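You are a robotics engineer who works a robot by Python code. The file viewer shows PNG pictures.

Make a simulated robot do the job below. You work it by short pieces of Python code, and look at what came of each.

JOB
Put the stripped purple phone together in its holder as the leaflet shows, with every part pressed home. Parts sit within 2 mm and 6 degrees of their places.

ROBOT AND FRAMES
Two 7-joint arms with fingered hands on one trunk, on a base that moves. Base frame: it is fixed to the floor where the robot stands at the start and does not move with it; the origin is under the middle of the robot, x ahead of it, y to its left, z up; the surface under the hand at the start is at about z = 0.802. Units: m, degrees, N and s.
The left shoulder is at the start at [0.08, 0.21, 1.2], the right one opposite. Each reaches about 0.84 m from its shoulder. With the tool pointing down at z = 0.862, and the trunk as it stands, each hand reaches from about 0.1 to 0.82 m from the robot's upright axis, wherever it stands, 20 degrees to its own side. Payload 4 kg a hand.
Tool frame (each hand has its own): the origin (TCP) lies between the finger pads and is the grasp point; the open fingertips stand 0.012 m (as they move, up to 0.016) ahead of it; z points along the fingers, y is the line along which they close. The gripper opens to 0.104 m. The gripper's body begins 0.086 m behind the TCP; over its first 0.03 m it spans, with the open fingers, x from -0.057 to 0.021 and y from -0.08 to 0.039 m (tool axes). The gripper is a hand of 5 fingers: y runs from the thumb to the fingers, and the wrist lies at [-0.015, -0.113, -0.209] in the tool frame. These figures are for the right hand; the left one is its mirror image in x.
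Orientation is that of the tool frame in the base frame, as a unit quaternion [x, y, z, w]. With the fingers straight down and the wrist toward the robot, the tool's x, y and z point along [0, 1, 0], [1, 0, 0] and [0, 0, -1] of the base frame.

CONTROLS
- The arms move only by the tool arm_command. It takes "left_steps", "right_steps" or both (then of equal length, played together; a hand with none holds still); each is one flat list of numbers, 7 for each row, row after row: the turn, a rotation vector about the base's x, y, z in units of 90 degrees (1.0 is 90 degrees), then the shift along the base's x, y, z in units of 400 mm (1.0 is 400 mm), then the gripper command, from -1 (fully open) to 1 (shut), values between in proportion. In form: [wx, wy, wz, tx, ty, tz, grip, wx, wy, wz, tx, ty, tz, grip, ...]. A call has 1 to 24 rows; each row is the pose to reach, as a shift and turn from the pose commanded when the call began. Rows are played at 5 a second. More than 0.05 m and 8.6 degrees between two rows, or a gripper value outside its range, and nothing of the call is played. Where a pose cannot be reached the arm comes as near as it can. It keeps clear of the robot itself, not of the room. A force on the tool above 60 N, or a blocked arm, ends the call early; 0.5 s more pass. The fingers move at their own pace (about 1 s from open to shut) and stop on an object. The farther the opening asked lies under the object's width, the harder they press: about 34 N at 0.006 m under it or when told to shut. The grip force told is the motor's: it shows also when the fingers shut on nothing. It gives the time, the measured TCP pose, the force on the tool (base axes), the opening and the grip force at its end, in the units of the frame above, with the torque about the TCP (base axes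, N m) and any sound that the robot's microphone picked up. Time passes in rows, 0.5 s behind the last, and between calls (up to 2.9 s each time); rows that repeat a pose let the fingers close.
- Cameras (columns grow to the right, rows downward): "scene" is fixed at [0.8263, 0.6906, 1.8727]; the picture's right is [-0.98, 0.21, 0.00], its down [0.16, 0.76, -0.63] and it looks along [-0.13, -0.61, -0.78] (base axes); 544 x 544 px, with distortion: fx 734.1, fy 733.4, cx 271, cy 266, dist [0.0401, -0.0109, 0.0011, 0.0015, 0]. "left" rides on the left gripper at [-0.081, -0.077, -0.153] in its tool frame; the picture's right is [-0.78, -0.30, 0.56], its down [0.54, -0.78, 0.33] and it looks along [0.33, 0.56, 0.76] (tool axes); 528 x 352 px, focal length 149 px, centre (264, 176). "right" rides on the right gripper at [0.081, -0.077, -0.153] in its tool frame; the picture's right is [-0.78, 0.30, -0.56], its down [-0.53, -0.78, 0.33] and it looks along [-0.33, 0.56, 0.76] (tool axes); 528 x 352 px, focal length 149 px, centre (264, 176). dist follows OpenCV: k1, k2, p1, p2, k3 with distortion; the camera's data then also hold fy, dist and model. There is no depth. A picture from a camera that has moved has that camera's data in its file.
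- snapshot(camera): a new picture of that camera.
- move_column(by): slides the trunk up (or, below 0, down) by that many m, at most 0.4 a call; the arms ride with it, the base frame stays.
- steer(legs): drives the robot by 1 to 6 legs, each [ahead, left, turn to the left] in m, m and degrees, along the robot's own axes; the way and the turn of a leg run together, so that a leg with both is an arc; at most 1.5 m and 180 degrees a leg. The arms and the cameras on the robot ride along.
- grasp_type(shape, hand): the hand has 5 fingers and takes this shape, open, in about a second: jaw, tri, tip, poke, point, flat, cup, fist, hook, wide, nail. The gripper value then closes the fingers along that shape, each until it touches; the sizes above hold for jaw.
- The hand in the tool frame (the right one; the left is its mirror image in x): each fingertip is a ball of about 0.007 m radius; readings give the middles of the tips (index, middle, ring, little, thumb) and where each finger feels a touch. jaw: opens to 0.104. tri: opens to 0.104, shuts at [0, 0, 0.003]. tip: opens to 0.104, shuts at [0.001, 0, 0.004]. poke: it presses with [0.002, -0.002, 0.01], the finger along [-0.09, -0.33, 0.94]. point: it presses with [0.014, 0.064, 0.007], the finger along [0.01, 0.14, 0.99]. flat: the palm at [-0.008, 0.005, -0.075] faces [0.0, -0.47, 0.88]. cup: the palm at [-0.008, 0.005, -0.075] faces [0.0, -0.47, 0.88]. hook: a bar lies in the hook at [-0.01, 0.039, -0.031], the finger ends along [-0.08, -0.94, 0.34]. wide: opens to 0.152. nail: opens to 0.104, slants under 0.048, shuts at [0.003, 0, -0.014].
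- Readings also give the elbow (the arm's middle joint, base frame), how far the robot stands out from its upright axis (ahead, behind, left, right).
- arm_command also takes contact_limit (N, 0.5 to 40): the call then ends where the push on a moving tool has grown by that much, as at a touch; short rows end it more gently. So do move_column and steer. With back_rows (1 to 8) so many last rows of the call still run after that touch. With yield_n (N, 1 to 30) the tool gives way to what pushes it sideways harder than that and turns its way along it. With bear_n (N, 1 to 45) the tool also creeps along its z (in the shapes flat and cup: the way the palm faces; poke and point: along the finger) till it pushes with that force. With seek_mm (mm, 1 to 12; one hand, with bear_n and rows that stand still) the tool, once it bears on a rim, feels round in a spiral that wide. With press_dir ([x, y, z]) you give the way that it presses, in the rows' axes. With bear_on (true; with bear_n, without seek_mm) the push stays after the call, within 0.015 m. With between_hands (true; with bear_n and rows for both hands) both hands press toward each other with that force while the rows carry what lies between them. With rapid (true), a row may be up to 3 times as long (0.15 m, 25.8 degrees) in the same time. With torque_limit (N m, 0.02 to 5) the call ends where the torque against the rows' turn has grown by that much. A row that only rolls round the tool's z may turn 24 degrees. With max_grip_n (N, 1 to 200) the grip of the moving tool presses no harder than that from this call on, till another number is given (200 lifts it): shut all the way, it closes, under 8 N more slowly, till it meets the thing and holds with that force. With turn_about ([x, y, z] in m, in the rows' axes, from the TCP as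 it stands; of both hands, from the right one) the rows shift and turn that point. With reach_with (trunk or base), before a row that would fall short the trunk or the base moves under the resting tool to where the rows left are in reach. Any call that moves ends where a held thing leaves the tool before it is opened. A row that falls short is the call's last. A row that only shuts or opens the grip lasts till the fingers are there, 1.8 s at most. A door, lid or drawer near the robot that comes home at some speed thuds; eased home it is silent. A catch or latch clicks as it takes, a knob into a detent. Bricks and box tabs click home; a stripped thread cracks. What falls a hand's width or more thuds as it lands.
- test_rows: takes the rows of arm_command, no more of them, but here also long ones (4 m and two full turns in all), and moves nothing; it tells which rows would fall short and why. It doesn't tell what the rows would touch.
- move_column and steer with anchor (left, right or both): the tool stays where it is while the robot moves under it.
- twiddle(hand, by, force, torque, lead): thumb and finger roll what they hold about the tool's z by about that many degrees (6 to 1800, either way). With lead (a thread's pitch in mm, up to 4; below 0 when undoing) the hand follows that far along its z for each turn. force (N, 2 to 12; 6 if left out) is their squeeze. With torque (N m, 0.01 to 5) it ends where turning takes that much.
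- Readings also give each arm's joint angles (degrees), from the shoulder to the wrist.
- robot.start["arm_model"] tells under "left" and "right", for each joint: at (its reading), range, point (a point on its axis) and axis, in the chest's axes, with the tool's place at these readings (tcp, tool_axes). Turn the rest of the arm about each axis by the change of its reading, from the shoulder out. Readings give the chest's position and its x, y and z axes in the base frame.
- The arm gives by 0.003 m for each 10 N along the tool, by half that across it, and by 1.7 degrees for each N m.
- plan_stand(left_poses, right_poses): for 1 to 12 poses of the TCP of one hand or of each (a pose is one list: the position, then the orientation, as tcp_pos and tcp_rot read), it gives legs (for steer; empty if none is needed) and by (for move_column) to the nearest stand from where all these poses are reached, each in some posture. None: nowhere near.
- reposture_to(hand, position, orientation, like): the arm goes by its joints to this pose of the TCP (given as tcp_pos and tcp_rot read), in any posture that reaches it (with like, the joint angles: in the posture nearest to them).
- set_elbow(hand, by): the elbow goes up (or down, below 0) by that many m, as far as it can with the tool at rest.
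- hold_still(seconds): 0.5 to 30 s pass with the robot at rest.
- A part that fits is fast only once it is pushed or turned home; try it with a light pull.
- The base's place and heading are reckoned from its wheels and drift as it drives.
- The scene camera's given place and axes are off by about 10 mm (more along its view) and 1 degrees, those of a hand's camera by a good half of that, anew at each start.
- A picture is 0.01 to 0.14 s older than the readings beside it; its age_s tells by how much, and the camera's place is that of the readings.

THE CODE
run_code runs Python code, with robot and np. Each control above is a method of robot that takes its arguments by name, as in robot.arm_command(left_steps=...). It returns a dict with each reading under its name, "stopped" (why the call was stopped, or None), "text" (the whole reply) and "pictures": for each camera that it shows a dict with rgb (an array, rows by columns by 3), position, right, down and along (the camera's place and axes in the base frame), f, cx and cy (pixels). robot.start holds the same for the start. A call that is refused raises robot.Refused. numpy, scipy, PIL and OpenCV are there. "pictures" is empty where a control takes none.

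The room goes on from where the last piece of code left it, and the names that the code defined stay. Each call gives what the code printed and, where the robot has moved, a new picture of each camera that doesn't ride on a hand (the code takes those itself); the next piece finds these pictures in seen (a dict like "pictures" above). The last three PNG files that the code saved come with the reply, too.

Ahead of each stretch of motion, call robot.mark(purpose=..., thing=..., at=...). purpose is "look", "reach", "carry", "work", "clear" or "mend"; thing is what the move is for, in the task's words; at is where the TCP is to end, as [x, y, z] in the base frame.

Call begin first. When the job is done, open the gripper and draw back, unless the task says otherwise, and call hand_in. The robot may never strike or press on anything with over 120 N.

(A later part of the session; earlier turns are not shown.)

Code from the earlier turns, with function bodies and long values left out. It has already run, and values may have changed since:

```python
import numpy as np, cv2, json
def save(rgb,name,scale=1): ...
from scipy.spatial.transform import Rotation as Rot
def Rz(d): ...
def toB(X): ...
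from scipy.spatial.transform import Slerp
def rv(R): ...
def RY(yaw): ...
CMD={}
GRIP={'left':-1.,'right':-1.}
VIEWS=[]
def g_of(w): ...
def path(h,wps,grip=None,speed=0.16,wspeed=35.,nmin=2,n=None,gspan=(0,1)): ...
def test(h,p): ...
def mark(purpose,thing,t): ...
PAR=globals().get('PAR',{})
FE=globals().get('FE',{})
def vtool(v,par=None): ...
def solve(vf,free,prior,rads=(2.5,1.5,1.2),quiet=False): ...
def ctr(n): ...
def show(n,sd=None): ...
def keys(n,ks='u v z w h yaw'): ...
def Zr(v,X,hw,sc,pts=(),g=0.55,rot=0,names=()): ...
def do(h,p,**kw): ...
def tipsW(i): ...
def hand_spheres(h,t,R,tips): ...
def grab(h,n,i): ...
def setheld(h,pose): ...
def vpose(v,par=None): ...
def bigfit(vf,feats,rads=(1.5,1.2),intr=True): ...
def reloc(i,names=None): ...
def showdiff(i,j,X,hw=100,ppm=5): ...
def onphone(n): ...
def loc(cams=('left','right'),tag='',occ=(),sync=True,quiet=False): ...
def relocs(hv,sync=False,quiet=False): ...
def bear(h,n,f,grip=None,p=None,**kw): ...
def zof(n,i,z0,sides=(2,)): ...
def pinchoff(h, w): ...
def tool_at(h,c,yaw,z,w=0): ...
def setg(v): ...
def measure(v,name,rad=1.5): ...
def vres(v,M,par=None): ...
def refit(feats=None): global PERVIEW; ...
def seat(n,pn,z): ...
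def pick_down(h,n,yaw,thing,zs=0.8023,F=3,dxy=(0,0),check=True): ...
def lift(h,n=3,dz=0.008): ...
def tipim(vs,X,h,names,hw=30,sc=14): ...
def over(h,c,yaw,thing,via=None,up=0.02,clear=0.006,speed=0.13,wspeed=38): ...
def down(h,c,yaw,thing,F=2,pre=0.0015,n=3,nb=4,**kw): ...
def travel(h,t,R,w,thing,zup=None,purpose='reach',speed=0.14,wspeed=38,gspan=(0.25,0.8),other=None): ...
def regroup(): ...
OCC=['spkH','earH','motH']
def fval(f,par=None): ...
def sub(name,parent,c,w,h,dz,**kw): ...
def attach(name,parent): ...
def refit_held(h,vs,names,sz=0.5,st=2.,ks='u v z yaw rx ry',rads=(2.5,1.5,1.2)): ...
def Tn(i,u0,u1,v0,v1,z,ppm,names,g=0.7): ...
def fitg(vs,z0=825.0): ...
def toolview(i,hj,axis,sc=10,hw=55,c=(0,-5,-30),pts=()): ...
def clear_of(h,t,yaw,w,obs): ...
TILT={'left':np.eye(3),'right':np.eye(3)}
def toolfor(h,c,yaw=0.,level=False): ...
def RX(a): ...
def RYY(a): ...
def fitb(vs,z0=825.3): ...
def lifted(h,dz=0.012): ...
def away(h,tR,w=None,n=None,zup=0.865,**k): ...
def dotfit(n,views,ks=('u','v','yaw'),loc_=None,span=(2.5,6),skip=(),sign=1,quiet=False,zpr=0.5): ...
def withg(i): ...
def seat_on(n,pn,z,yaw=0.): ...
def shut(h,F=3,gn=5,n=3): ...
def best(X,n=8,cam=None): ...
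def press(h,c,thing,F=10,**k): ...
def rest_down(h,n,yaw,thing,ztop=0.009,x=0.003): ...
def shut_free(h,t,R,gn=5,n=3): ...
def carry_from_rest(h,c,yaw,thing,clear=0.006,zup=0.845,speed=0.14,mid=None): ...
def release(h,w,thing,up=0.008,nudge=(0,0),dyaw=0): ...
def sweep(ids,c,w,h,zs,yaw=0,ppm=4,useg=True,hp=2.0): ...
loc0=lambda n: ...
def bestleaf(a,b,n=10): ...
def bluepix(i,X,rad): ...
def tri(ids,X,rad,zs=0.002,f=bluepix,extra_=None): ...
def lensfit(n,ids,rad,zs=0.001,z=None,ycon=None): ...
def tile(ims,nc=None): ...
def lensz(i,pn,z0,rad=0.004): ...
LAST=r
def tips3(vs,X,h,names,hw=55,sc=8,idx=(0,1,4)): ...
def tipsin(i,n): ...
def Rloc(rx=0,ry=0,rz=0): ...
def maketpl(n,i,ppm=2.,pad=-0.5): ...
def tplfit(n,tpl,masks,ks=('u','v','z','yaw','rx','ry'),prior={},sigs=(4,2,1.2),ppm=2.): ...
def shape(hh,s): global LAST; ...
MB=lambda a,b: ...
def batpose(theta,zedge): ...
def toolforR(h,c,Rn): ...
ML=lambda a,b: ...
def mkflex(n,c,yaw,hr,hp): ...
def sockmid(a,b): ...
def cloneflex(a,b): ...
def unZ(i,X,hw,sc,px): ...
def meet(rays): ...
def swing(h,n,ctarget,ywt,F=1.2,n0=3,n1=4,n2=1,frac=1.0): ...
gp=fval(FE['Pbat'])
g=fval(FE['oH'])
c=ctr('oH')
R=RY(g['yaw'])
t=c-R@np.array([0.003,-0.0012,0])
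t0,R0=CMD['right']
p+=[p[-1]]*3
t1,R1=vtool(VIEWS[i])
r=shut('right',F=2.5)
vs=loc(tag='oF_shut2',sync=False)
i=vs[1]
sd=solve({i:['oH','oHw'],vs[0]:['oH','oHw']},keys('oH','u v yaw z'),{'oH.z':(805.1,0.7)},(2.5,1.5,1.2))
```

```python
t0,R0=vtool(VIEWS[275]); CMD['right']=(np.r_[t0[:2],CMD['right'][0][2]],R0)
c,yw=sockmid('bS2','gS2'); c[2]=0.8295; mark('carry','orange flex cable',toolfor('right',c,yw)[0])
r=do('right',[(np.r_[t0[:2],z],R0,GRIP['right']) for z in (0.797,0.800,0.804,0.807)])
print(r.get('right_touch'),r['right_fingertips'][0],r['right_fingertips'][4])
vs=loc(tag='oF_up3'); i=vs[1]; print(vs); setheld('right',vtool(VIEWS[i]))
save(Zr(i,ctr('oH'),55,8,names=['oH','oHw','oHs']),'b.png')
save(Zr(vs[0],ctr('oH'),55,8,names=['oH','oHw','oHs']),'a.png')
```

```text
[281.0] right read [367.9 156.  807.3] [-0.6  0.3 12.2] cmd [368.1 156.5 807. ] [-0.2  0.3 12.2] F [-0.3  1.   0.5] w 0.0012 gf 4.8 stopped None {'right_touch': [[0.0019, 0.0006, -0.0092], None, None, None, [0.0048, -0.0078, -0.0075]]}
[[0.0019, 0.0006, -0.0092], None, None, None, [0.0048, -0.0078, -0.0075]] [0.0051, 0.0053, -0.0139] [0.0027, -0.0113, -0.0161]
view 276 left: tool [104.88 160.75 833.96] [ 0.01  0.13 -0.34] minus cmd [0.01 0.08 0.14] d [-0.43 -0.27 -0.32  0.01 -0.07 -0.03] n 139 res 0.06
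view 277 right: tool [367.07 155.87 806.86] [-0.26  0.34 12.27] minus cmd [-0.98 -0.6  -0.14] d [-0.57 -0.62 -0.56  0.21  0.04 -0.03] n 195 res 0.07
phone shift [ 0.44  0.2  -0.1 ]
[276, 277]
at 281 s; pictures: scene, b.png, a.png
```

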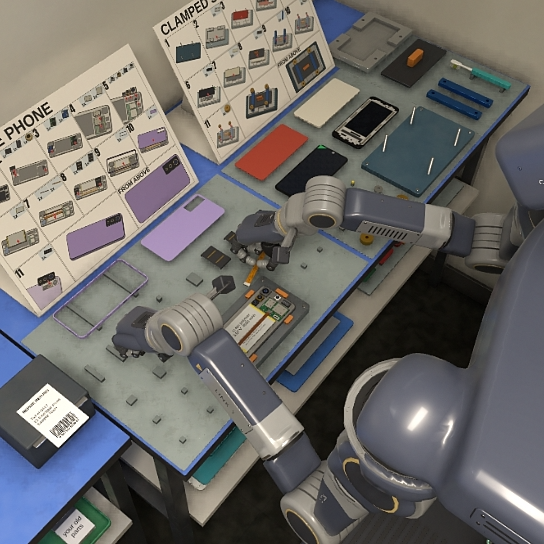

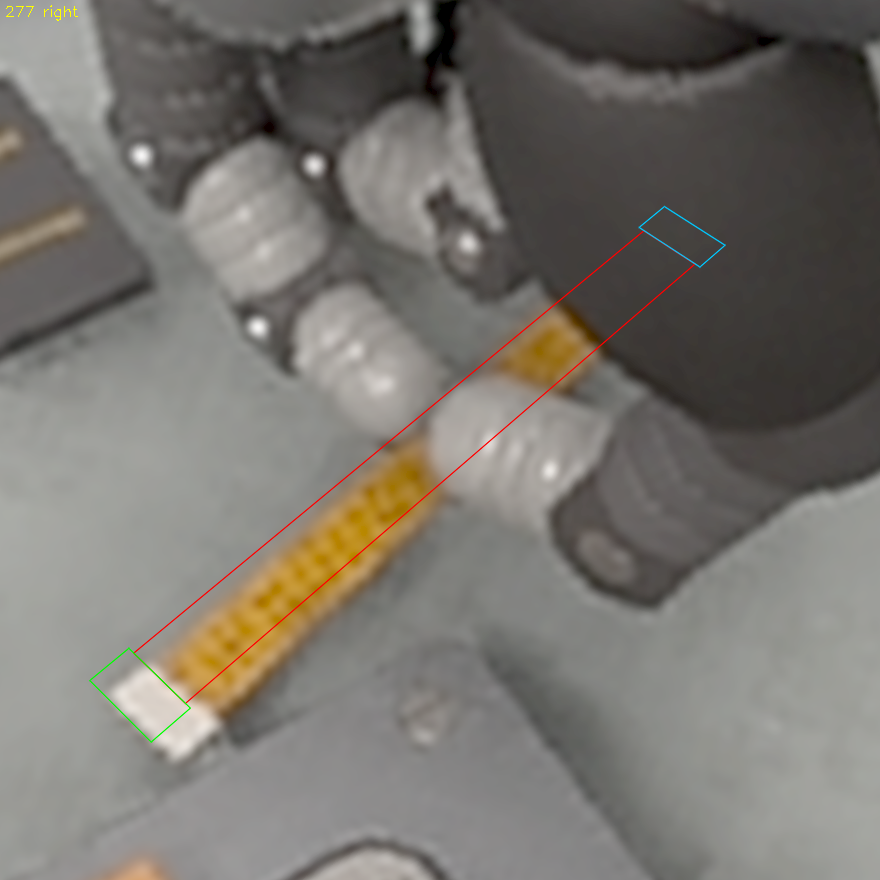

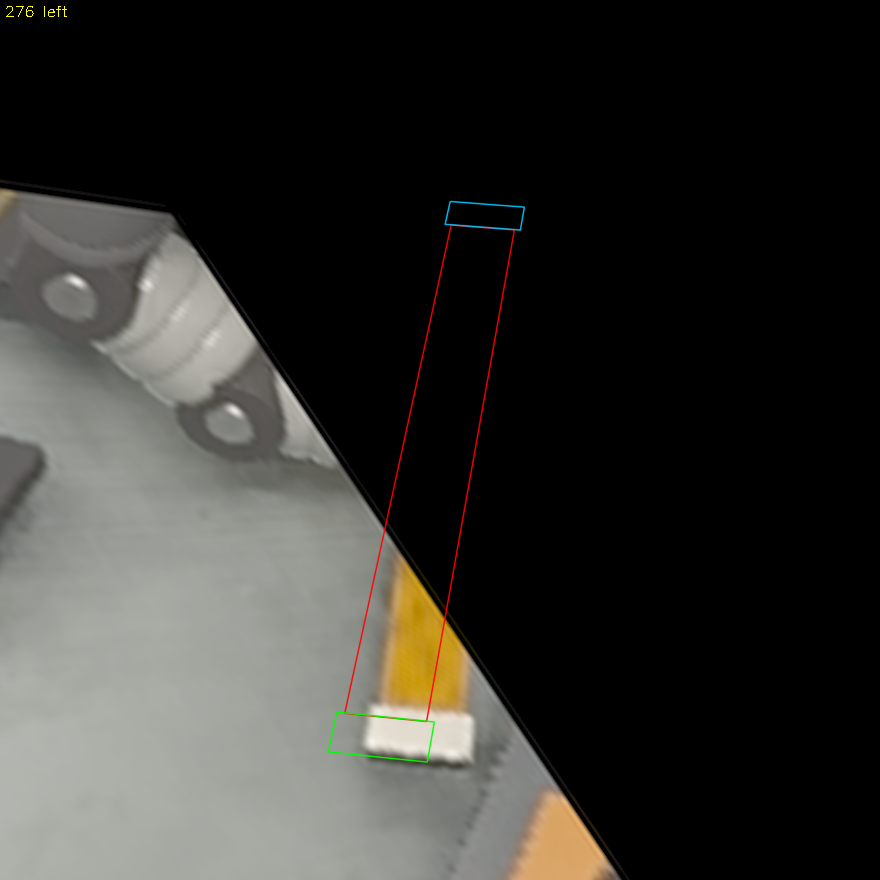

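```python
PAR['oH.yaw']+=4; PAR['oH.v']-=1.2; PAR['oH.u']+=0.5
g=fval(FE['oH'])
sd=solve({277:['oH','oHw'],276:['oH','oHw']},keys('oH','u v z yaw rx ry'),{'oH.z':(g['z']-0.5,0.7),'oH.rx':(0,8),'oH.ry':(0,4)},(3.5,2.5,1.5,1.2)); show('oH',sd); grab('right','oH',277)
save(np.hstack([Zr(i,ctr('oH')-[0.02,0.005,0],40,8,names=['oH','oHw']) for i in (276,277)]),'b.png')
c,yw=sockmid('bS2','gS2'); c[2]=0.8295; print(c,yw)
t,R=toolfor('right',c+[0,0,0.006],yw); print(t,rv(R))
t0,R0=CMD['right']; sl=Slerp([0,1],Rot.from_matrix([R0,R]))
p=path('right',[(np.r_[t0[:2]+[0,0.002],0.823],sl(.05).as_matrix()),(np.r_[t0[:2]*.85+t[:2]*.15,0.8315],sl(.25).as_matrix()),(np.r_[t0[:2]*.2+t[:2]*.8,0.831],sl(.9).as_matrix()),(t,R)],speed=0.11)
print(len(p)); test('right',p)
```

```text
fit {277: (48, 0.09), 276: (30, 0.22)}
oH u=365.41±0.16 v=150.91±0.24 w=91.00 h=9.00 z=815.78±0.52 yaw=15.80±0.33 t=0.00 rx=3.12±1.48 ry=1.13±0.69
in hand [ 2.73 -4.53 -8.88] yaw 3.53
[0.24261978 0.04994568 0.8295    ] 0.1271253297483506
[0.24562047 0.05430231 0.82661667] [ 0.          0.         -3.43878828]
9
every row is in reach
right fingertips at the last pose, as now bent (base frame): [[0.696, 0.041, 0.841], [0.681, 0.04, 0.884], [0.667, 0.031, 0.891], [0.657, 0.024, 0.896], [0.685, 0.052, 0.843]]
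at 281 s; pictures: scene, b.png
```

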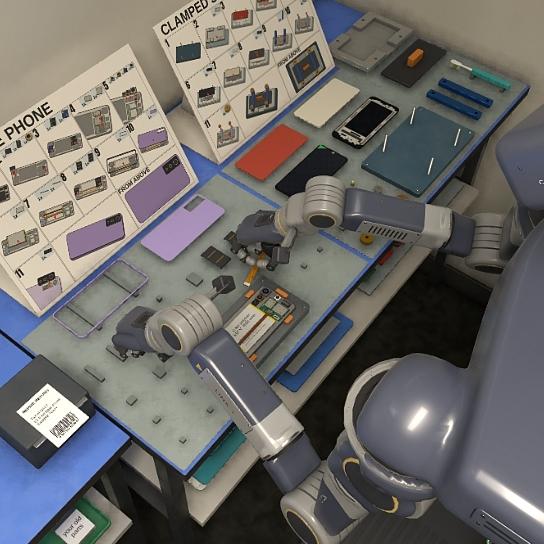

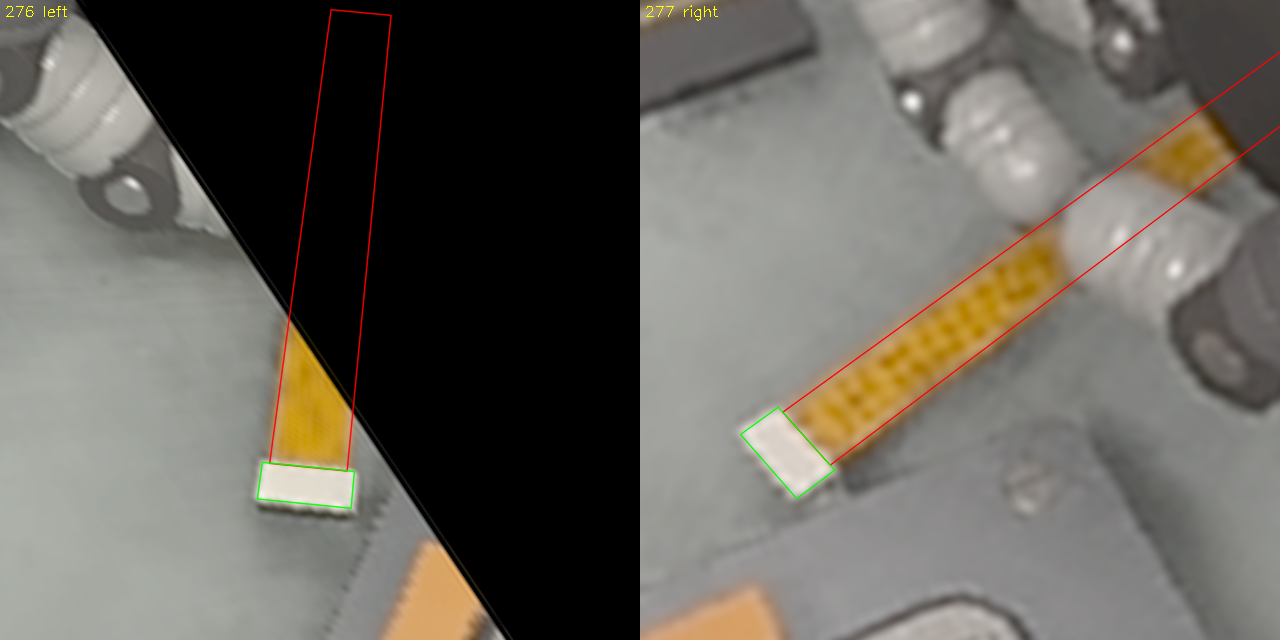

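```python
import numpy as np
B0=toB(np.zeros(3)); Rb=np.stack([toB(e)-B0 for e in np.eye(3)],1)
toW=lambda x: Rb.T@(np.asarray(x)-B0)
def armgap(hc,tR,ho,tRo,elb):
    cam=tR[0]+tR[1]@np.array([0.081 if hc=='right' else -0.081,-0.077,-0.153])*1.04
    wr=tRo[0]+tRo[1]@np.array([-0.015 if ho=='right' else 0.015,-0.113,-0.209]); k=np.linspace(0,1,50)[:,None]
    return cam.round(3),wr.round(3),np.linalg.norm(wr+(elb-wr)*k-cam,axis=1).min().round(3)
el=toW(LAST['left_elbow']); print(el, armgap('right',(t,R),'left',CMD['left'],el))
```

```text
[ 0.04723225 -0.22018742  0.9065    ] (array([ 0.157, -0.021,  0.986]), array([0.09 , 0.048, 1.043]), np.float64(0.081))
at 281 s; pictures: none, as the robot has not moved
```

```python
mark('carry','orange flex cable',t-[0,0,0.006])
r=do('right',p,max_grip_n=3)
print(r.get('right_touch'),r['right_fingertips'][0],r['right_fingertips'][4])
vs=loc(tag='oF_over',occ=['oH']); i=vs[1]; print(vs); setheld('right',vtool(VIEWS[i])); show('oH')
save(np.hstack([Zr(i,ctr('oH')-[0.02,0.0,0],45,8,names=['oH','oHw','bS2','bHw']) for i in vs]),'b.png')
```

```text
[281.8] right read [367.7 155.8 810.5] [-0.6  0.3 12.2] cmd [367.7 155.8 810.5] [-0.  -0.  -3.4] F [ 0.1  0.4 -0.4] w 0.0 gf 3.5 stopped stopped in row 2 (right hand): the held thing left the tool; the commanded pose is now the measured one {'stopped in row 2 (right hand)': 'the held thing left the tool; the commanded pose is now the measured one'}
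None [0.0038, 0.0028, -0.0138] [0.0021, -0.0078, -0.0164]
view 278 left: tool [104.9  160.64 833.99] [ 0.01  0.13 -0.34] minus cmd [ 0.02 -0.1   0.03] d [-0.49 -0.3  -0.28 -0.   -0.07 -0.03] n 139 res 0.06
view 279 right: tool [367.04 155.92 810.91] [-0.3   0.41 12.27] minus cmd [-0.64  0.11  0.41] d [-0.84 -0.75  0.44  0.21  0.03 -0.05] n 200 res 0.07
phone shift [ 0.45  0.2  -0.1 ]
[278, 279]
oH u=365.39 v=150.97 w=91.00 h=9.00 z=819.83 yaw=15.82 t=0.00 rx=3.09 ry=1.20
at 282 s; pictures: scene, b.png
```

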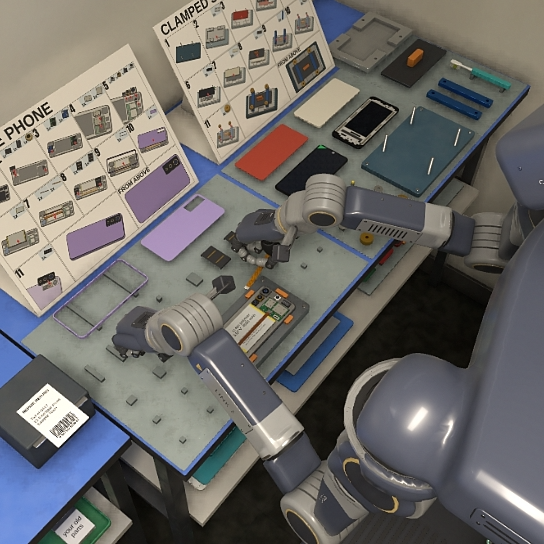

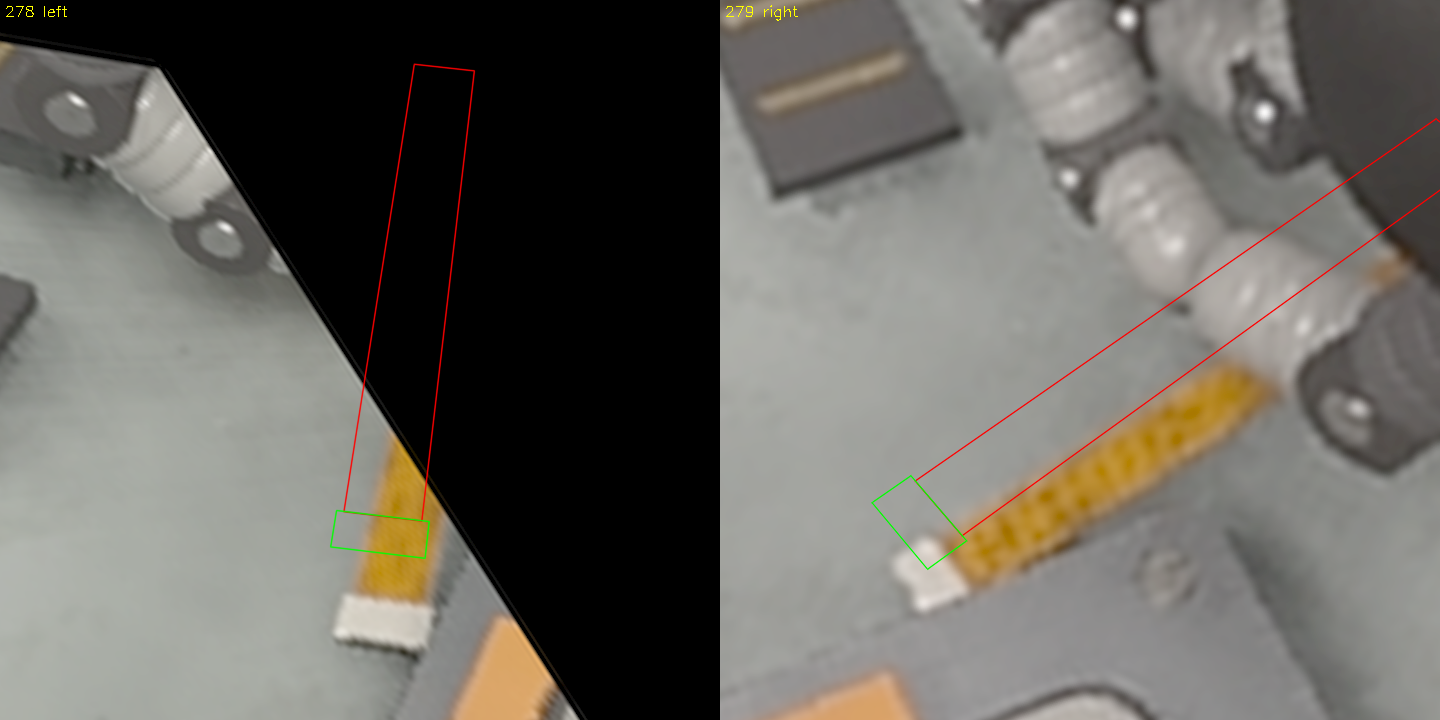

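```python
print(rv(CMD['right'][1]),CMD['right'][0])
for i in (278,279): VIEWS[i]['occ']=[o for o in VIEWS[i]['occ'] if o!='oH']
X=ctr('oH')-[0.02,0,0]
x,e=meet([unZ(278,X,45,8,(384,622)),unZ(279,X,45,8,(930-720,575))]); print(x*1000,e)
for k,val in dict(u=x[0]*1000+48.3*np.cos(0.19),v=x[1]*1000+48.3*np.sin(0.19),z=805.1,yaw=11.,rx=0.,ry=0.).items(): PAR['oH.'+k]=val
sd=solve({279:['oH','oHw'],278:['oH','oHw']},keys('oH','u v z yaw'),{'oH.z':(805.1,1)},(3.5,2.5,1.5,1.2)); show('oH',sd)
vs=loc(cams=('scene',),tag='oF_fell')
save(np.hstack([Zr(i,ctr('oH')-[0.02,0.0,0],40,8,names=['oH','oHw']) for i in (278,279)]),'b.png')
save(np.hstack([Zr(278,ctr('oHw'),10,25),Zr(272,np.array([0.3186,0.143,0.805]),10,25),Zr(vs[0],ctr('oH'),62.5,4,names=['oHs'])]),'a.png')
```

```text
[-0.29770087  0.41013655 12.2662646 ] [0.36703609 0.15591938 0.81091096]
[318.85409605 137.45769805 805.58143036] [0.47, 0.47]
fit {279: (49, 0.09), 278: (33, 0.27)}
oH u=366.53±0.14 v=146.61±0.19 w=91.00 h=9.00 z=805.11±0.22 yaw=11.20±0.23 t=0.00
at 282 s; pictures: b.png, a.png
```

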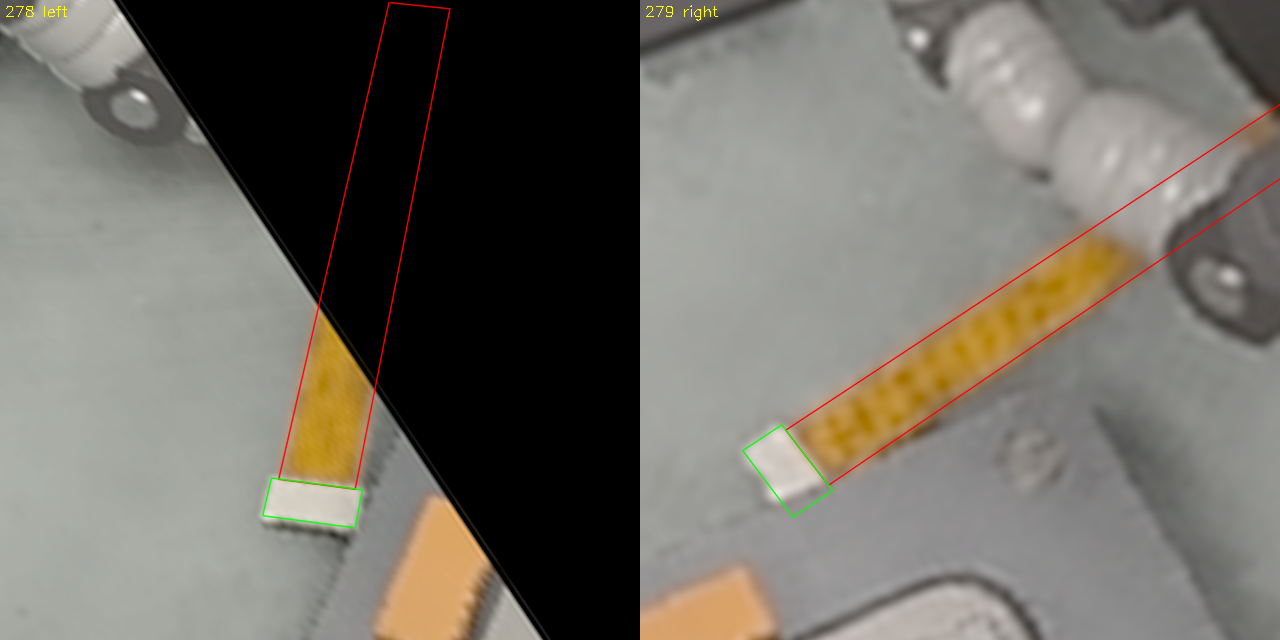

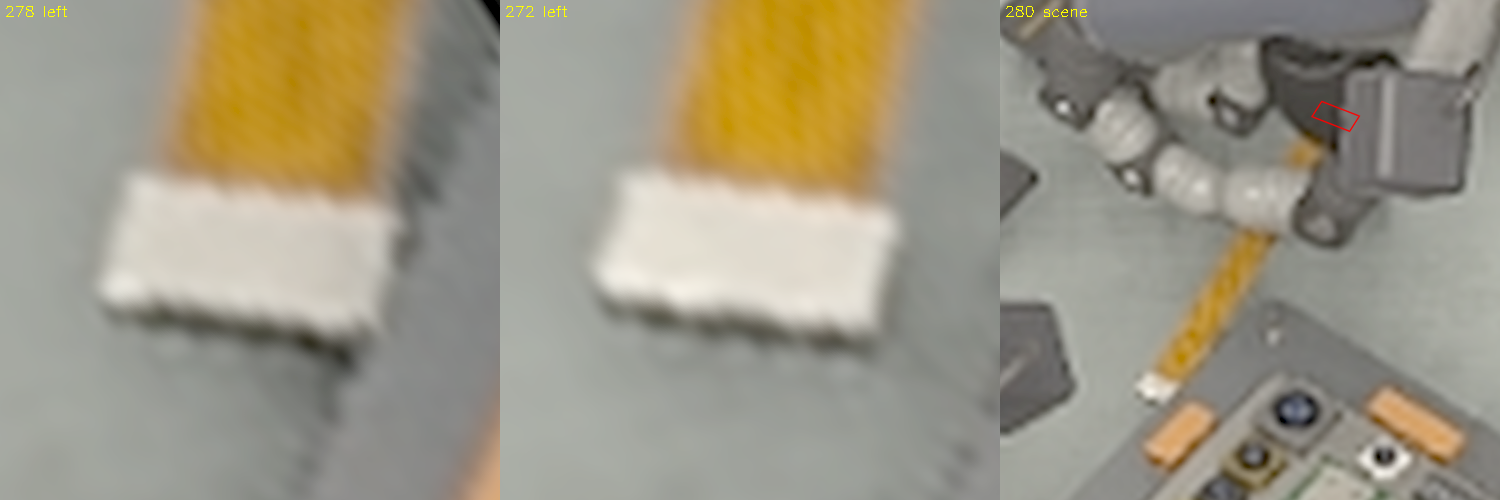

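```python
TILT['right']=Rot.from_rotvec([np.radians(6),0,0]).as_matrix()
g=fval(FE['oH']); c=ctr('oH'); R=Rz(g['yaw'])@TILT['right']@RY(0); t=c-R@np.array([0.003,-0.0015,-0.0095]); 
print(t*1000,rv(R),[(t+R@np.array(q))*1000 for q in ([0.003,0.0146,-0.0137],[0.0015,-0.0161,-0.0152])])
print(clear_of('right',t[:2]*1000,g['yaw'],16,[(251,73.5,100,53.5),(333.6,223.9,15,24.5),(388.6,224,12,17.5)]))
t0,R0=CMD['right']; mark('mend','orange flex cable',t)
p=path('right',[(t+[0,0,0.009],R),(t+[0,0,0.003],R)],g_of(0.015),n=5,gspan=(0,0.5))
do('right',p); r=bear('right',5,3)
vs=loc(tag='oF_down3',sync=False); i=vs[1]; print(vs,r.get('right_touch'))
sd=solve({i:['oH','oHw'],vs[0]:['oH','oHw']},keys('oH','u v yaw'),{},(2.5,1.5,1.2)); show('oH',sd)
t1,R1=vtool(VIEWS[i]); print('part in tool frame',((ctr('oH')-t1)@R1*1000).round(1),r['right_fingertips'][0],r['right_fingertips'][4],tipsW(i)[[0,4]]*1000)
save(Zr(i,ctr('oH'),55,8,names=['oH','oHw','oHs']),'b.png')
```

```text
[368.98658706 149.62651334 795.81600158] [ 5.98088856  0.58622579 11.18585448] [array([363.50242039, 161.88290471, 810.96706711]), array([370.93260751, 132.06959555, 809.24982613])]
[[13.2, 61.1, 64.8], [32.0, 14.8, 23.4]]
[283.1] right read [369.2 149.7 798.2] [ 5.8  0.7 11.3] cmd [369.  149.6 798.8] [ 6.   0.6 11.2] F [-0.9  0.3  0.2] w 0.0158 gf 0.0 stopped None {}
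[284.6] right read [368.4 149.3 796.3] [ 5.8  0.7 11.3] cmd [369.  149.6 798.8] [ 6.   0.6 11.2] F [ 0.6 -1.   4. ] w 0.0157 gf 0.1 stopped None {'left_mean force': [-0.26, 0.06, -0.05], 'right_mean force': [-0.35, 0.38, 2.12], 'right_touch': [None, None, None, None, [0.0001, -0.0166, -0.0084]]}
view 281 left: tool [104.78 160.39 833.93] [ 0.03  0.1  -0.33] minus cmd [-0.12 -0.26 -0.06] d [-0.46 -0.39 -0.35 -0.02 -0.02 -0.02] n 140 res 0.06
view 282 right: tool [368.77 150.3  796.18] [ 5.82  0.68 11.34] minus cmd [-0.22  0.67  1.38] d [ 0.66  0.7   0.06  0.12 -0.01 -0.07] n 196 res 0.08
phone shift [ 0.44  0.2  -0.06]
[281, 282] [None, None, None, None, [0.0001, -0.0166, -0.0084]]
fit {282: (42, 0.07), 281: (33, 0.25)}
oH u=366.53±0.07 v=146.75±0.12 w=91.00 h=9.00 z=805.11 yaw=11.34±0.18 t=0.00
part in tool frame [ 2.9 -2.1 -9.2] [0.0028, 0.015, -0.0145] [0.0019, -0.0153, -0.0159] [[363.40261748 162.93462281 812.14043441]
 [370.2456011  133.41920894 810.44517073]]
at 285 s; pictures: scene, b.png
```

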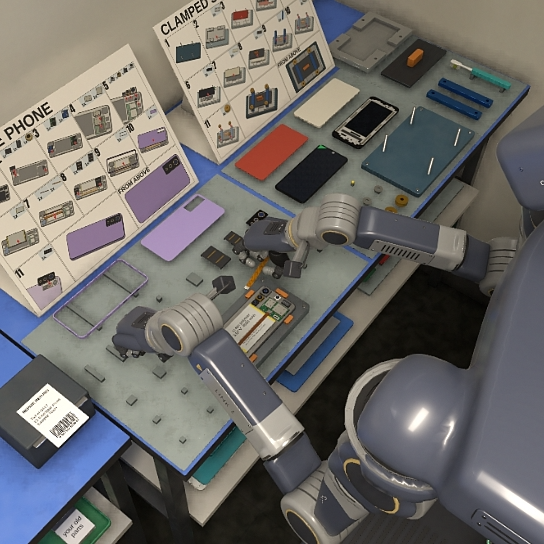

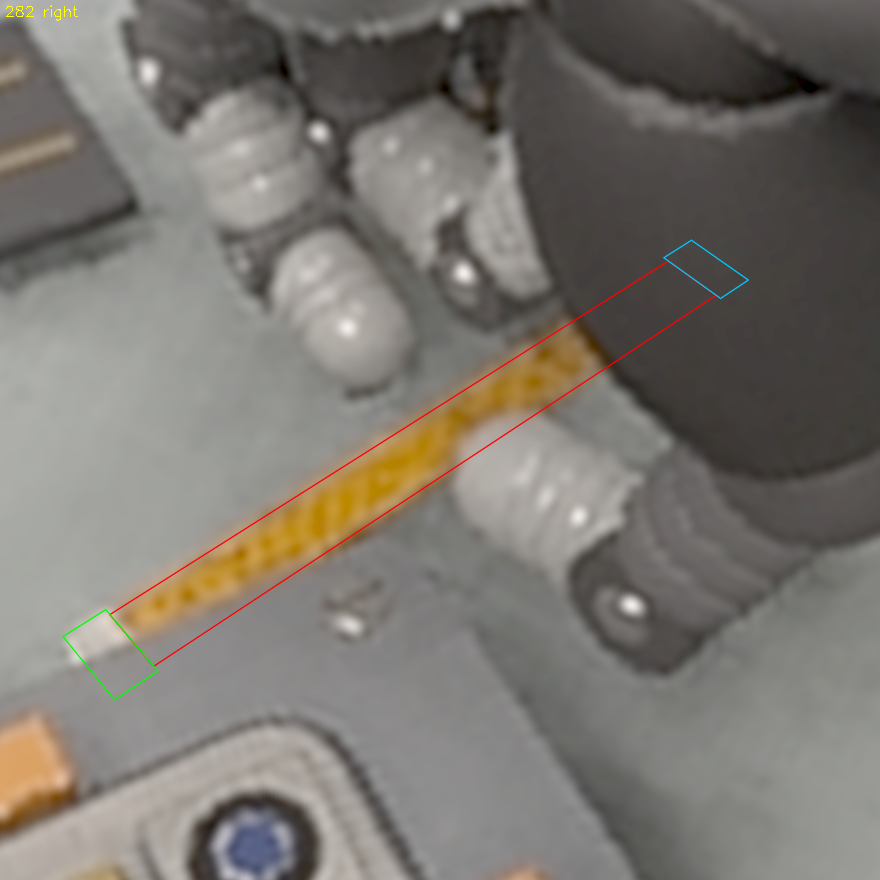

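```python
TILT['right']=Rot.from_rotvec([np.radians(4),0,0]).as_matrix()
t1,R1=vtool(VIEWS[282]); CMD['right']=(np.r_[t1[:2],CMD['right'][0][2]],R1)
R=Rz(11.34)@TILT['right']@RY(0); q=np.array([0.002,-0.0153,-0.008]); t=CMD['right'][0]+R1@q-R@q; print((t-CMD['right'][0])*1000)
r=bear('right',0,4,p=[(t,R,GRIP['right'])]*2+[(t,R,1.0)]*3,max_grip_n=3)
print(r.get('right_touch'),r['right_fingertips'][0],r['right_fingertips'][4])
vs=loc(tag='oF_shut3',sync=False); i=vs[1]; print(vs,tipsW(i)[[0,4]]*1000)
sd=solve({i:['oH','oHw'],vs[0]:['oH','oHw']},keys('oH','u v yaw z'),{'oH.z':(805.1,0.7)},(2.5,1.5,1.2)); show('oH',sd); grab('right','oH',i)
save(Zr(i,ctr('oH'),55,8,names=['oH','oHw','oHs']),'b.png')
```

```text
[ 0.05749503 -0.20785808 -0.50995129]
[286.6] right read [368.8 149.6 795.8] [ 4.3  0.2 11.3] cmd [368.8 150.1 794.3] [ 4.   0.4 11.3] F [-0.6  1.7  4.6] w 0.0041 gf 3.7 stopped None {'left_mean force': [-0.14, -0.2, -0.07], 'right_mean force': [0.24, -0.25, 3.41], 'right_touch': [[0.0043, 0.0026, -0.0101], None, None, None, [0.002, -0.0055, -0.0104]]}
[[0.0043, 0.0026, -0.0101], None, None, None, [0.002, -0.0055, -0.0104]] [0.0039, 0.0084, -0.013] [0.0024, -0.0115, -0.0161]
view 283 left: tool [104.69 160.52 833.91] [ 0.02  0.11 -0.33] minus cmd [-0.21 -0.13 -0.08] d [-0.5  -0.35 -0.36 -0.02 -0.01 -0.02] n 138 res 0.06
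view 284 right: tool [369.09 150.47 795.7 ] [ 4.37  0.32 11.3 ] minus cmd [0.26 0.38 1.7 ] d [0.35 0.1  0.04 0.12 0.03 0.  ] n 195 res 0.07
phone shift [ 0.43  0.2  -0.07]
[283, 284] [[363.79195973 156.9466244  809.291514  ]
 [369.19510241 137.55105329 810.86881251]]
fit {284: (39, 0.1), 283: (33, 0.27)}
oH u=366.40±0.15 v=146.39±0.22 w=91.00 h=9.00 z=805.21±0.22 yaw=11.51±0.26 t=0.00
in hand [ 3.41 -2.74 -9.76] yaw 0.21
at 287 s; pictures: scene, b.png
```

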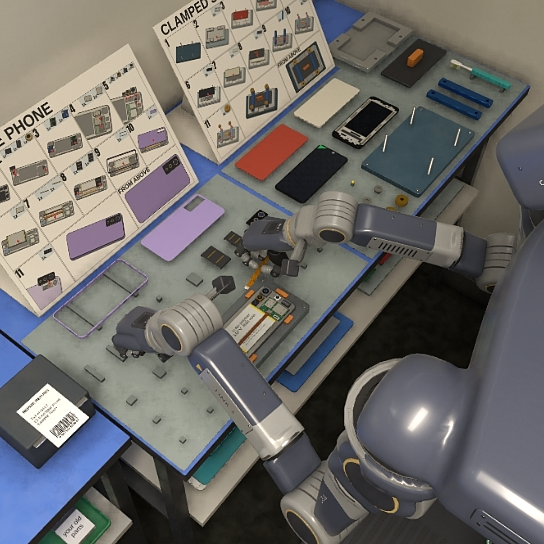

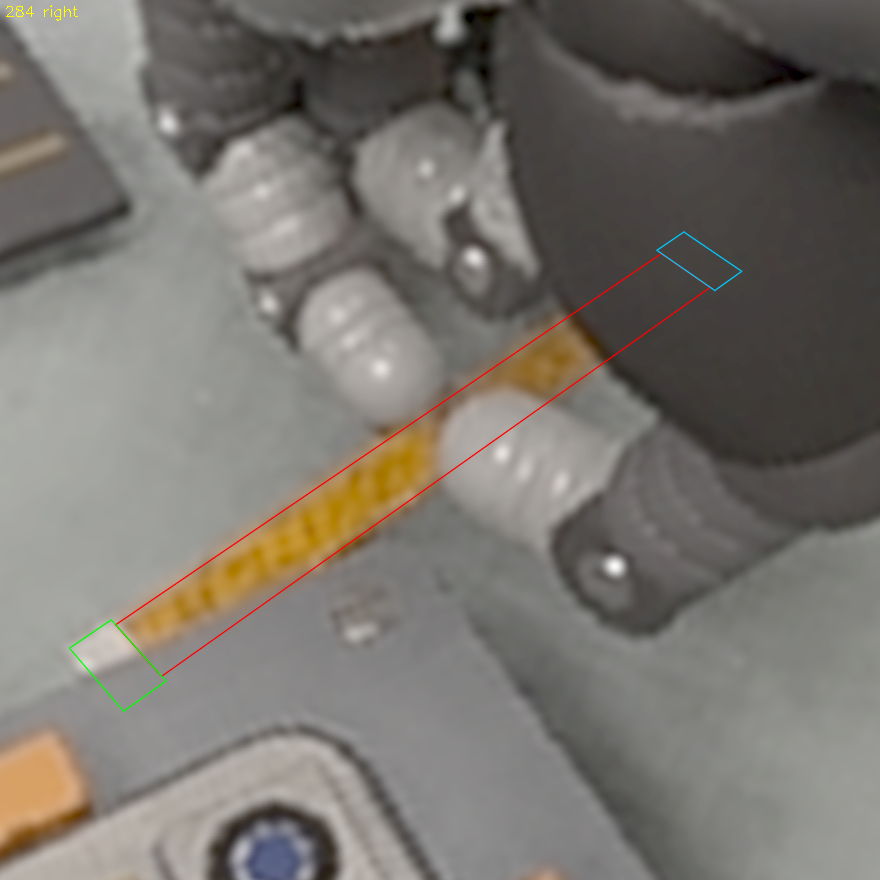

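```python
t0,R0=vtool(VIEWS[284]); CMD['right']=(np.r_[t0[:2],CMD['right'][0][2]],R0)
c,yw=sockmid('bS2','gS2'); c[2]=0.8295; mark('carry','orange flex cable',toolfor('right',c,yw)[0])
r=do('right',[(np.r_[t0[0],t0[1]+dv,z],R0,GRIP['right']) for dv,z in ((0,0.7955),(0,0.7975),(0.0005,0.801),(0.001,0.804))])
print(r.get('right_touch'),r['right_fingertips'][0],r['right_fingertips'][4])
vs=loc(tag='oF_up4'); i=vs[1]; print(vs); setheld('right',vtool(VIEWS[i]))
g=fval(FE['oH'])
sd=solve({i:['oH','oHw'],vs[0]:['oH','oHw']},keys('oH','u v z yaw rx ry'),{'oH.z':(g['z']-0.5,0.7),'oH.rx':(0,8),'oH.ry':(0,4)},(3.5,2.5,1.5,1.2)); show('oH',sd); grab('right','oH',i)
save(np.hstack([Zr(i,ctr('oH')-[0.02,0.005,0],40,8,names=['oH','oHw']) for i in vs]),'b.png')
```

```text
[287.8] right read [369.3 150.3 803.9] [ 4.   0.3 11.3] cmd [369.1 151.5 804. ] [ 4.4  0.3 11.3] F [-0.3 -0.5  0.6] w 0.0022 gf 3.3 stopped None {'right_touch': [[0.0016, 0.0026, -0.0082], None, None, None, [0.0047, -0.0075, -0.0078]]}
[[0.0016, 0.0026, -0.0082], None, None, None, [0.0047, -0.0075, -0.0078]] [0.0041, 0.0065, -0.0127] [0.0032, -0.0114, -0.0153]
view 285 left: tool [104.94 160.76 834.04] [ 0.03  0.14 -0.34] minus cmd [0.04 0.11 0.05] d [-0.4  -0.31 -0.34  0.02 -0.06 -0.03] n 138 res 0.07
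view 286 right: tool [368.67 151.04 804.2 ] [ 4.24  0.32 11.32] minus cmd [-0.42 -0.44  0.2 ] d [-0.1   0.14  0.42  0.17  0.02 -0.03] n 202 res 0.07
phone shift [ 0.47  0.21 -0.08]
[285, 286]
fit {286: (48, 0.1), 285: (30, 0.28)}
oH u=366.47±0.14 v=145.90±0.34 w=91.00 h=9.00 z=813.46±0.53 yaw=8.79±0.43 t=0.00 rx=3.97±1.45 ry=-1.43±0.70
in hand [ 3.15 -3.91 -9.58] yaw -2.53
at 288 s; pictures: scene, b.png
```

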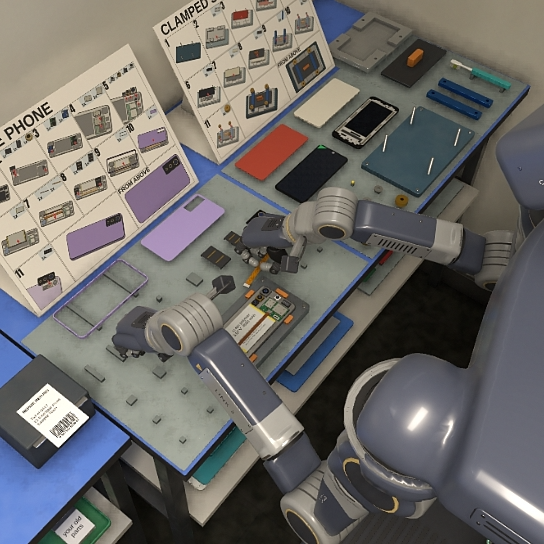

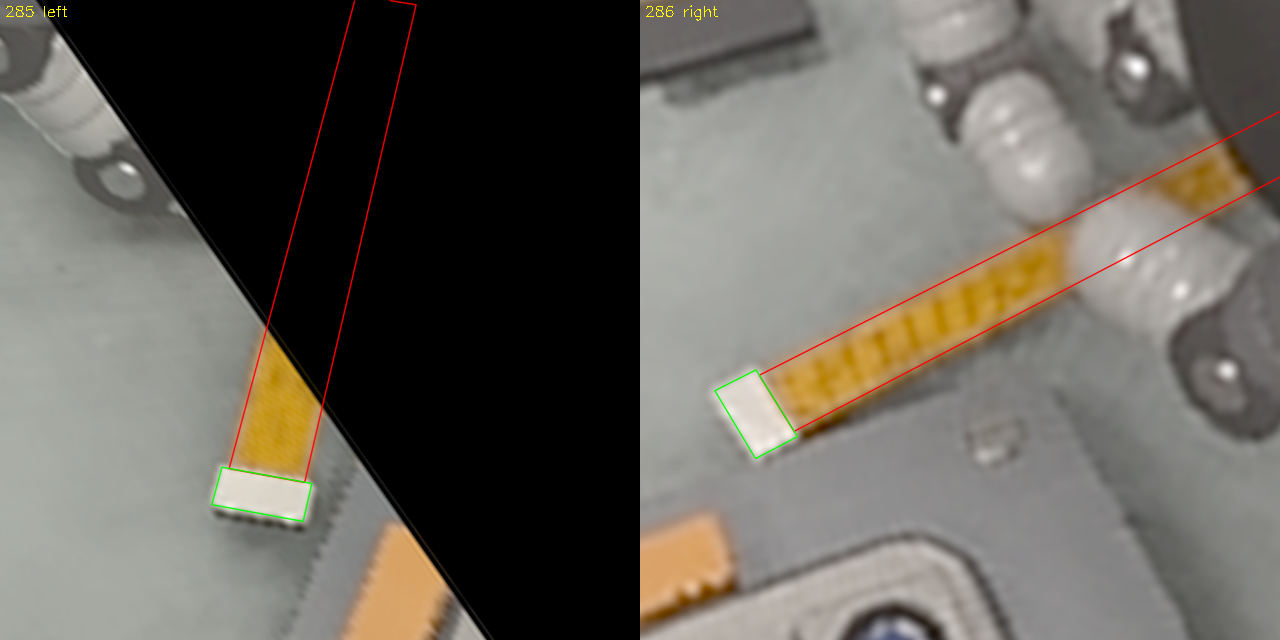

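```python
r=robot.hold_still(seconds=1.0); LAST=r; print(r['right_gripper_width'],r.get('right_touch'),r['right_fingertips'][0],r['right_fingertips'][4],r['stopped'])
vs=loc(tag='oF_up5',sync=False); i=vs[1]; print(vs)
g=fval(FE['oH'])
sd=solve({i:['oH','oHw'],vs[0]:['oH','oHw']},keys('oH','u v z yaw rx ry'),{'oH.z':(g['z'],0.7),'oH.rx':(0,8),'oH.ry':(0,4)},(3.5,2.5,1.5,1.2)); show('oH',sd); grab('right','oH',i)
save(np.hstack([Zr(i,ctr('oH')-[0.02,0.005,0],40,8,names=['oH','oHw']) for i in vs]),'b.png')
```

```text
0.0022 [[0.0014, 0.002, -0.0078], None, None, None, [0.0049, -0.0062, -0.0074]] [0.0041, 0.0065, -0.0127] [0.0032, -0.0114, -0.0153] None
view 287 left: tool [104.88 160.69 833.94] [ 0.01  0.13 -0.33] minus cmd [-0.06 -0.07 -0.1 ] d [-0.43 -0.32 -0.33  0.01 -0.06 -0.03] n 138 res 0.06
view 288 right: tool [368.59 151.01 803.99] [ 4.24  0.32 11.32] minus cmd [-0.09 -0.03 -0.22] d [-0.1   0.05  0.41  0.17  0.01 -0.03] n 201 res 0.07
phone shift [ 0.47  0.21 -0.09]
[287, 288]
fit {288: (48, 0.1), 287: (30, 0.29)}
oH u=366.38±0.14 v=145.90±0.33 w=91.00 h=9.00 z=813.48±0.52 yaw=9.04±0.43 t=0.00 rx=3.91±1.44 ry=-1.70±0.68
in hand [ 3.15 -3.86 -9.81] yaw -2.28
at 289 s; pictures: scene, b.png
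```

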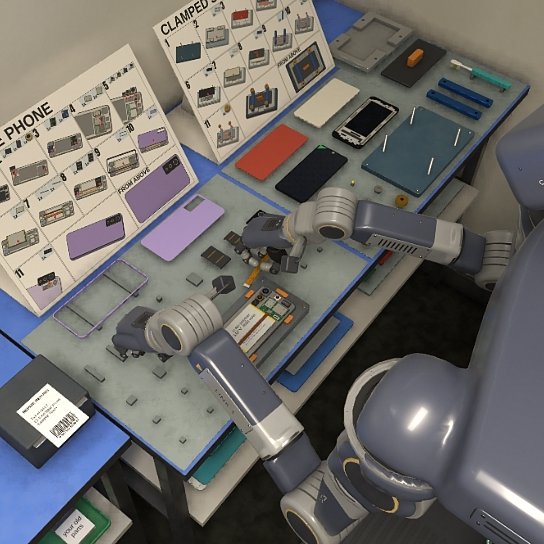

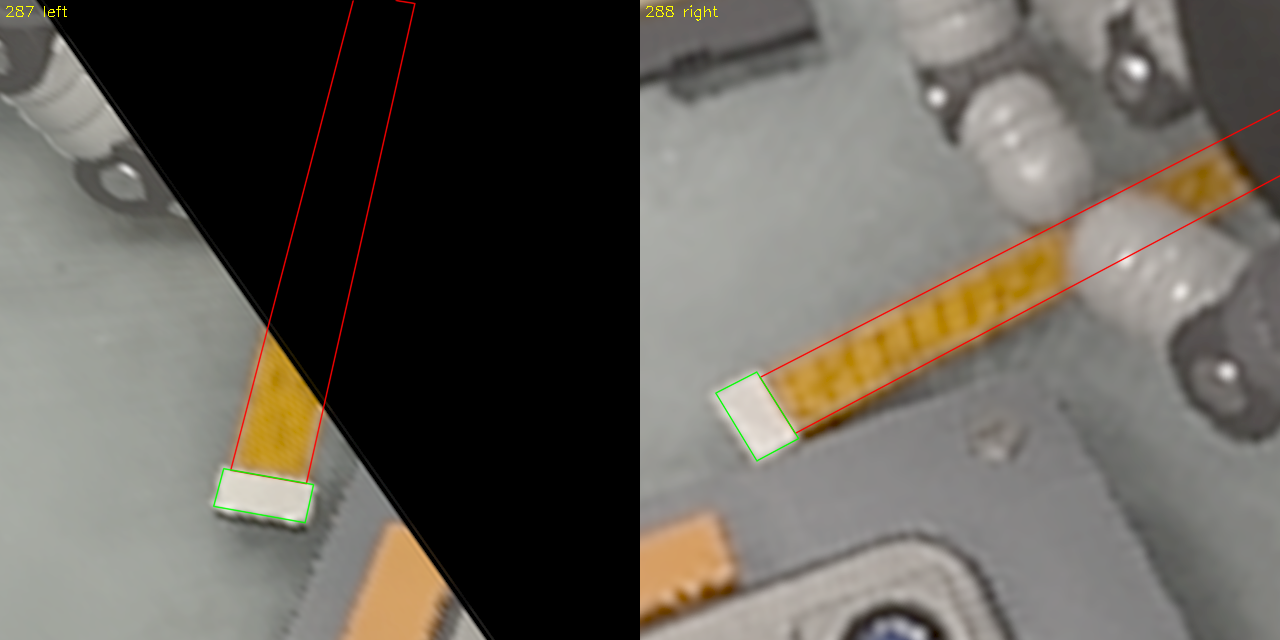

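```python
c,yw=sockmid('bS2','gS2'); c[2]=0.8292
t,R=toolfor('right',c+[0,0,0.005],yw); print(t,rv(R))
t0,R0=CMD['right']; sl=Slerp([0,1],Rot.from_matrix([R0,R]))
p=path('right',[(np.r_[t0[:2]+[0,0.002],0.821],sl(.05).as_matrix()),(np.r_[t0[:2]*.87+t[:2]*.13,0.830],sl(.25).as_matrix()),(np.r_[t0[:2]*.2+t[:2]*.8,0.8295],sl(.9).as_matrix()),(t,R)],speed=0.09)
print(len(p),armgap('right',(t,R),'left',CMD['left'],toW(LAST['left_elbow'])))
r=do('right',p)
print(r.get('right_touch'),r['right_fingertips'][0],r['right_fingertips'][4])
vs=loc(tag='oF_over',occ=['oH']); i=vs[1]; print(vs); setheld('right',vtool(VIEWS[i])); show('oH')
save(np.hstack([Zr(i,ctr('oH')-[0.02,0.0,0],45,8,names=['oH','oHw','bS2','bHw']) for i in vs]),'b.png')
```

```text
[0.24563555 0.05462501 0.82469316] [ 3.99944107 -0.08188914  2.34499815]
10 (array([ 0.165, -0.04 ,  0.978]), array([0.09 , 0.048, 1.043]), np.float64(0.091))
[291.2] right read [245.   53.8 823.5] [ 3.9 -0.1  2.5] cmd [245.6  54.6 824.7] [ 4.  -0.1  2.3] F [-0.2 -0.6  0.2] w 0.0021 gf 3.1 stopped None {'right_touch': [[0.0015, 0.0018, -0.0081], None, None, None, [0.0052, -0.0075, -0.0094]]}
[[0.0015, 0.0018, -0.0081], None, None, None, [0.0052, -0.0075, -0.0094]] [0.0041, 0.0065, -0.0127] [0.0032, -0.0114, -0.0153]
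view 289 left: tool [104.54 160.71 833.82] [ 0.03  0.1  -0.33] minus cmd [-0.4  -0.05 -0.22] d [-0.48 -0.39 -0.39 -0.01 -0.01 -0.02] n 136 res 0.06
view 290 right: tool [245.48  54.67 824.06] [ 4.07 -0.22  2.47] minus cmd [-0.15  0.04 -0.63] d [-0.18  0.45  0.34  0.15 -0.14 -0.06] n 198 res 0.08
phone shift [ 0.49  0.19 -0.06]
[289, 290]
oH u=242.48 v=49.98 w=91.00 h=9.00 z=833.55 yaw=0.13 t=0.00 rx=3.74 ry=-1.91
at 291 s; pictures: scene, b.png
```

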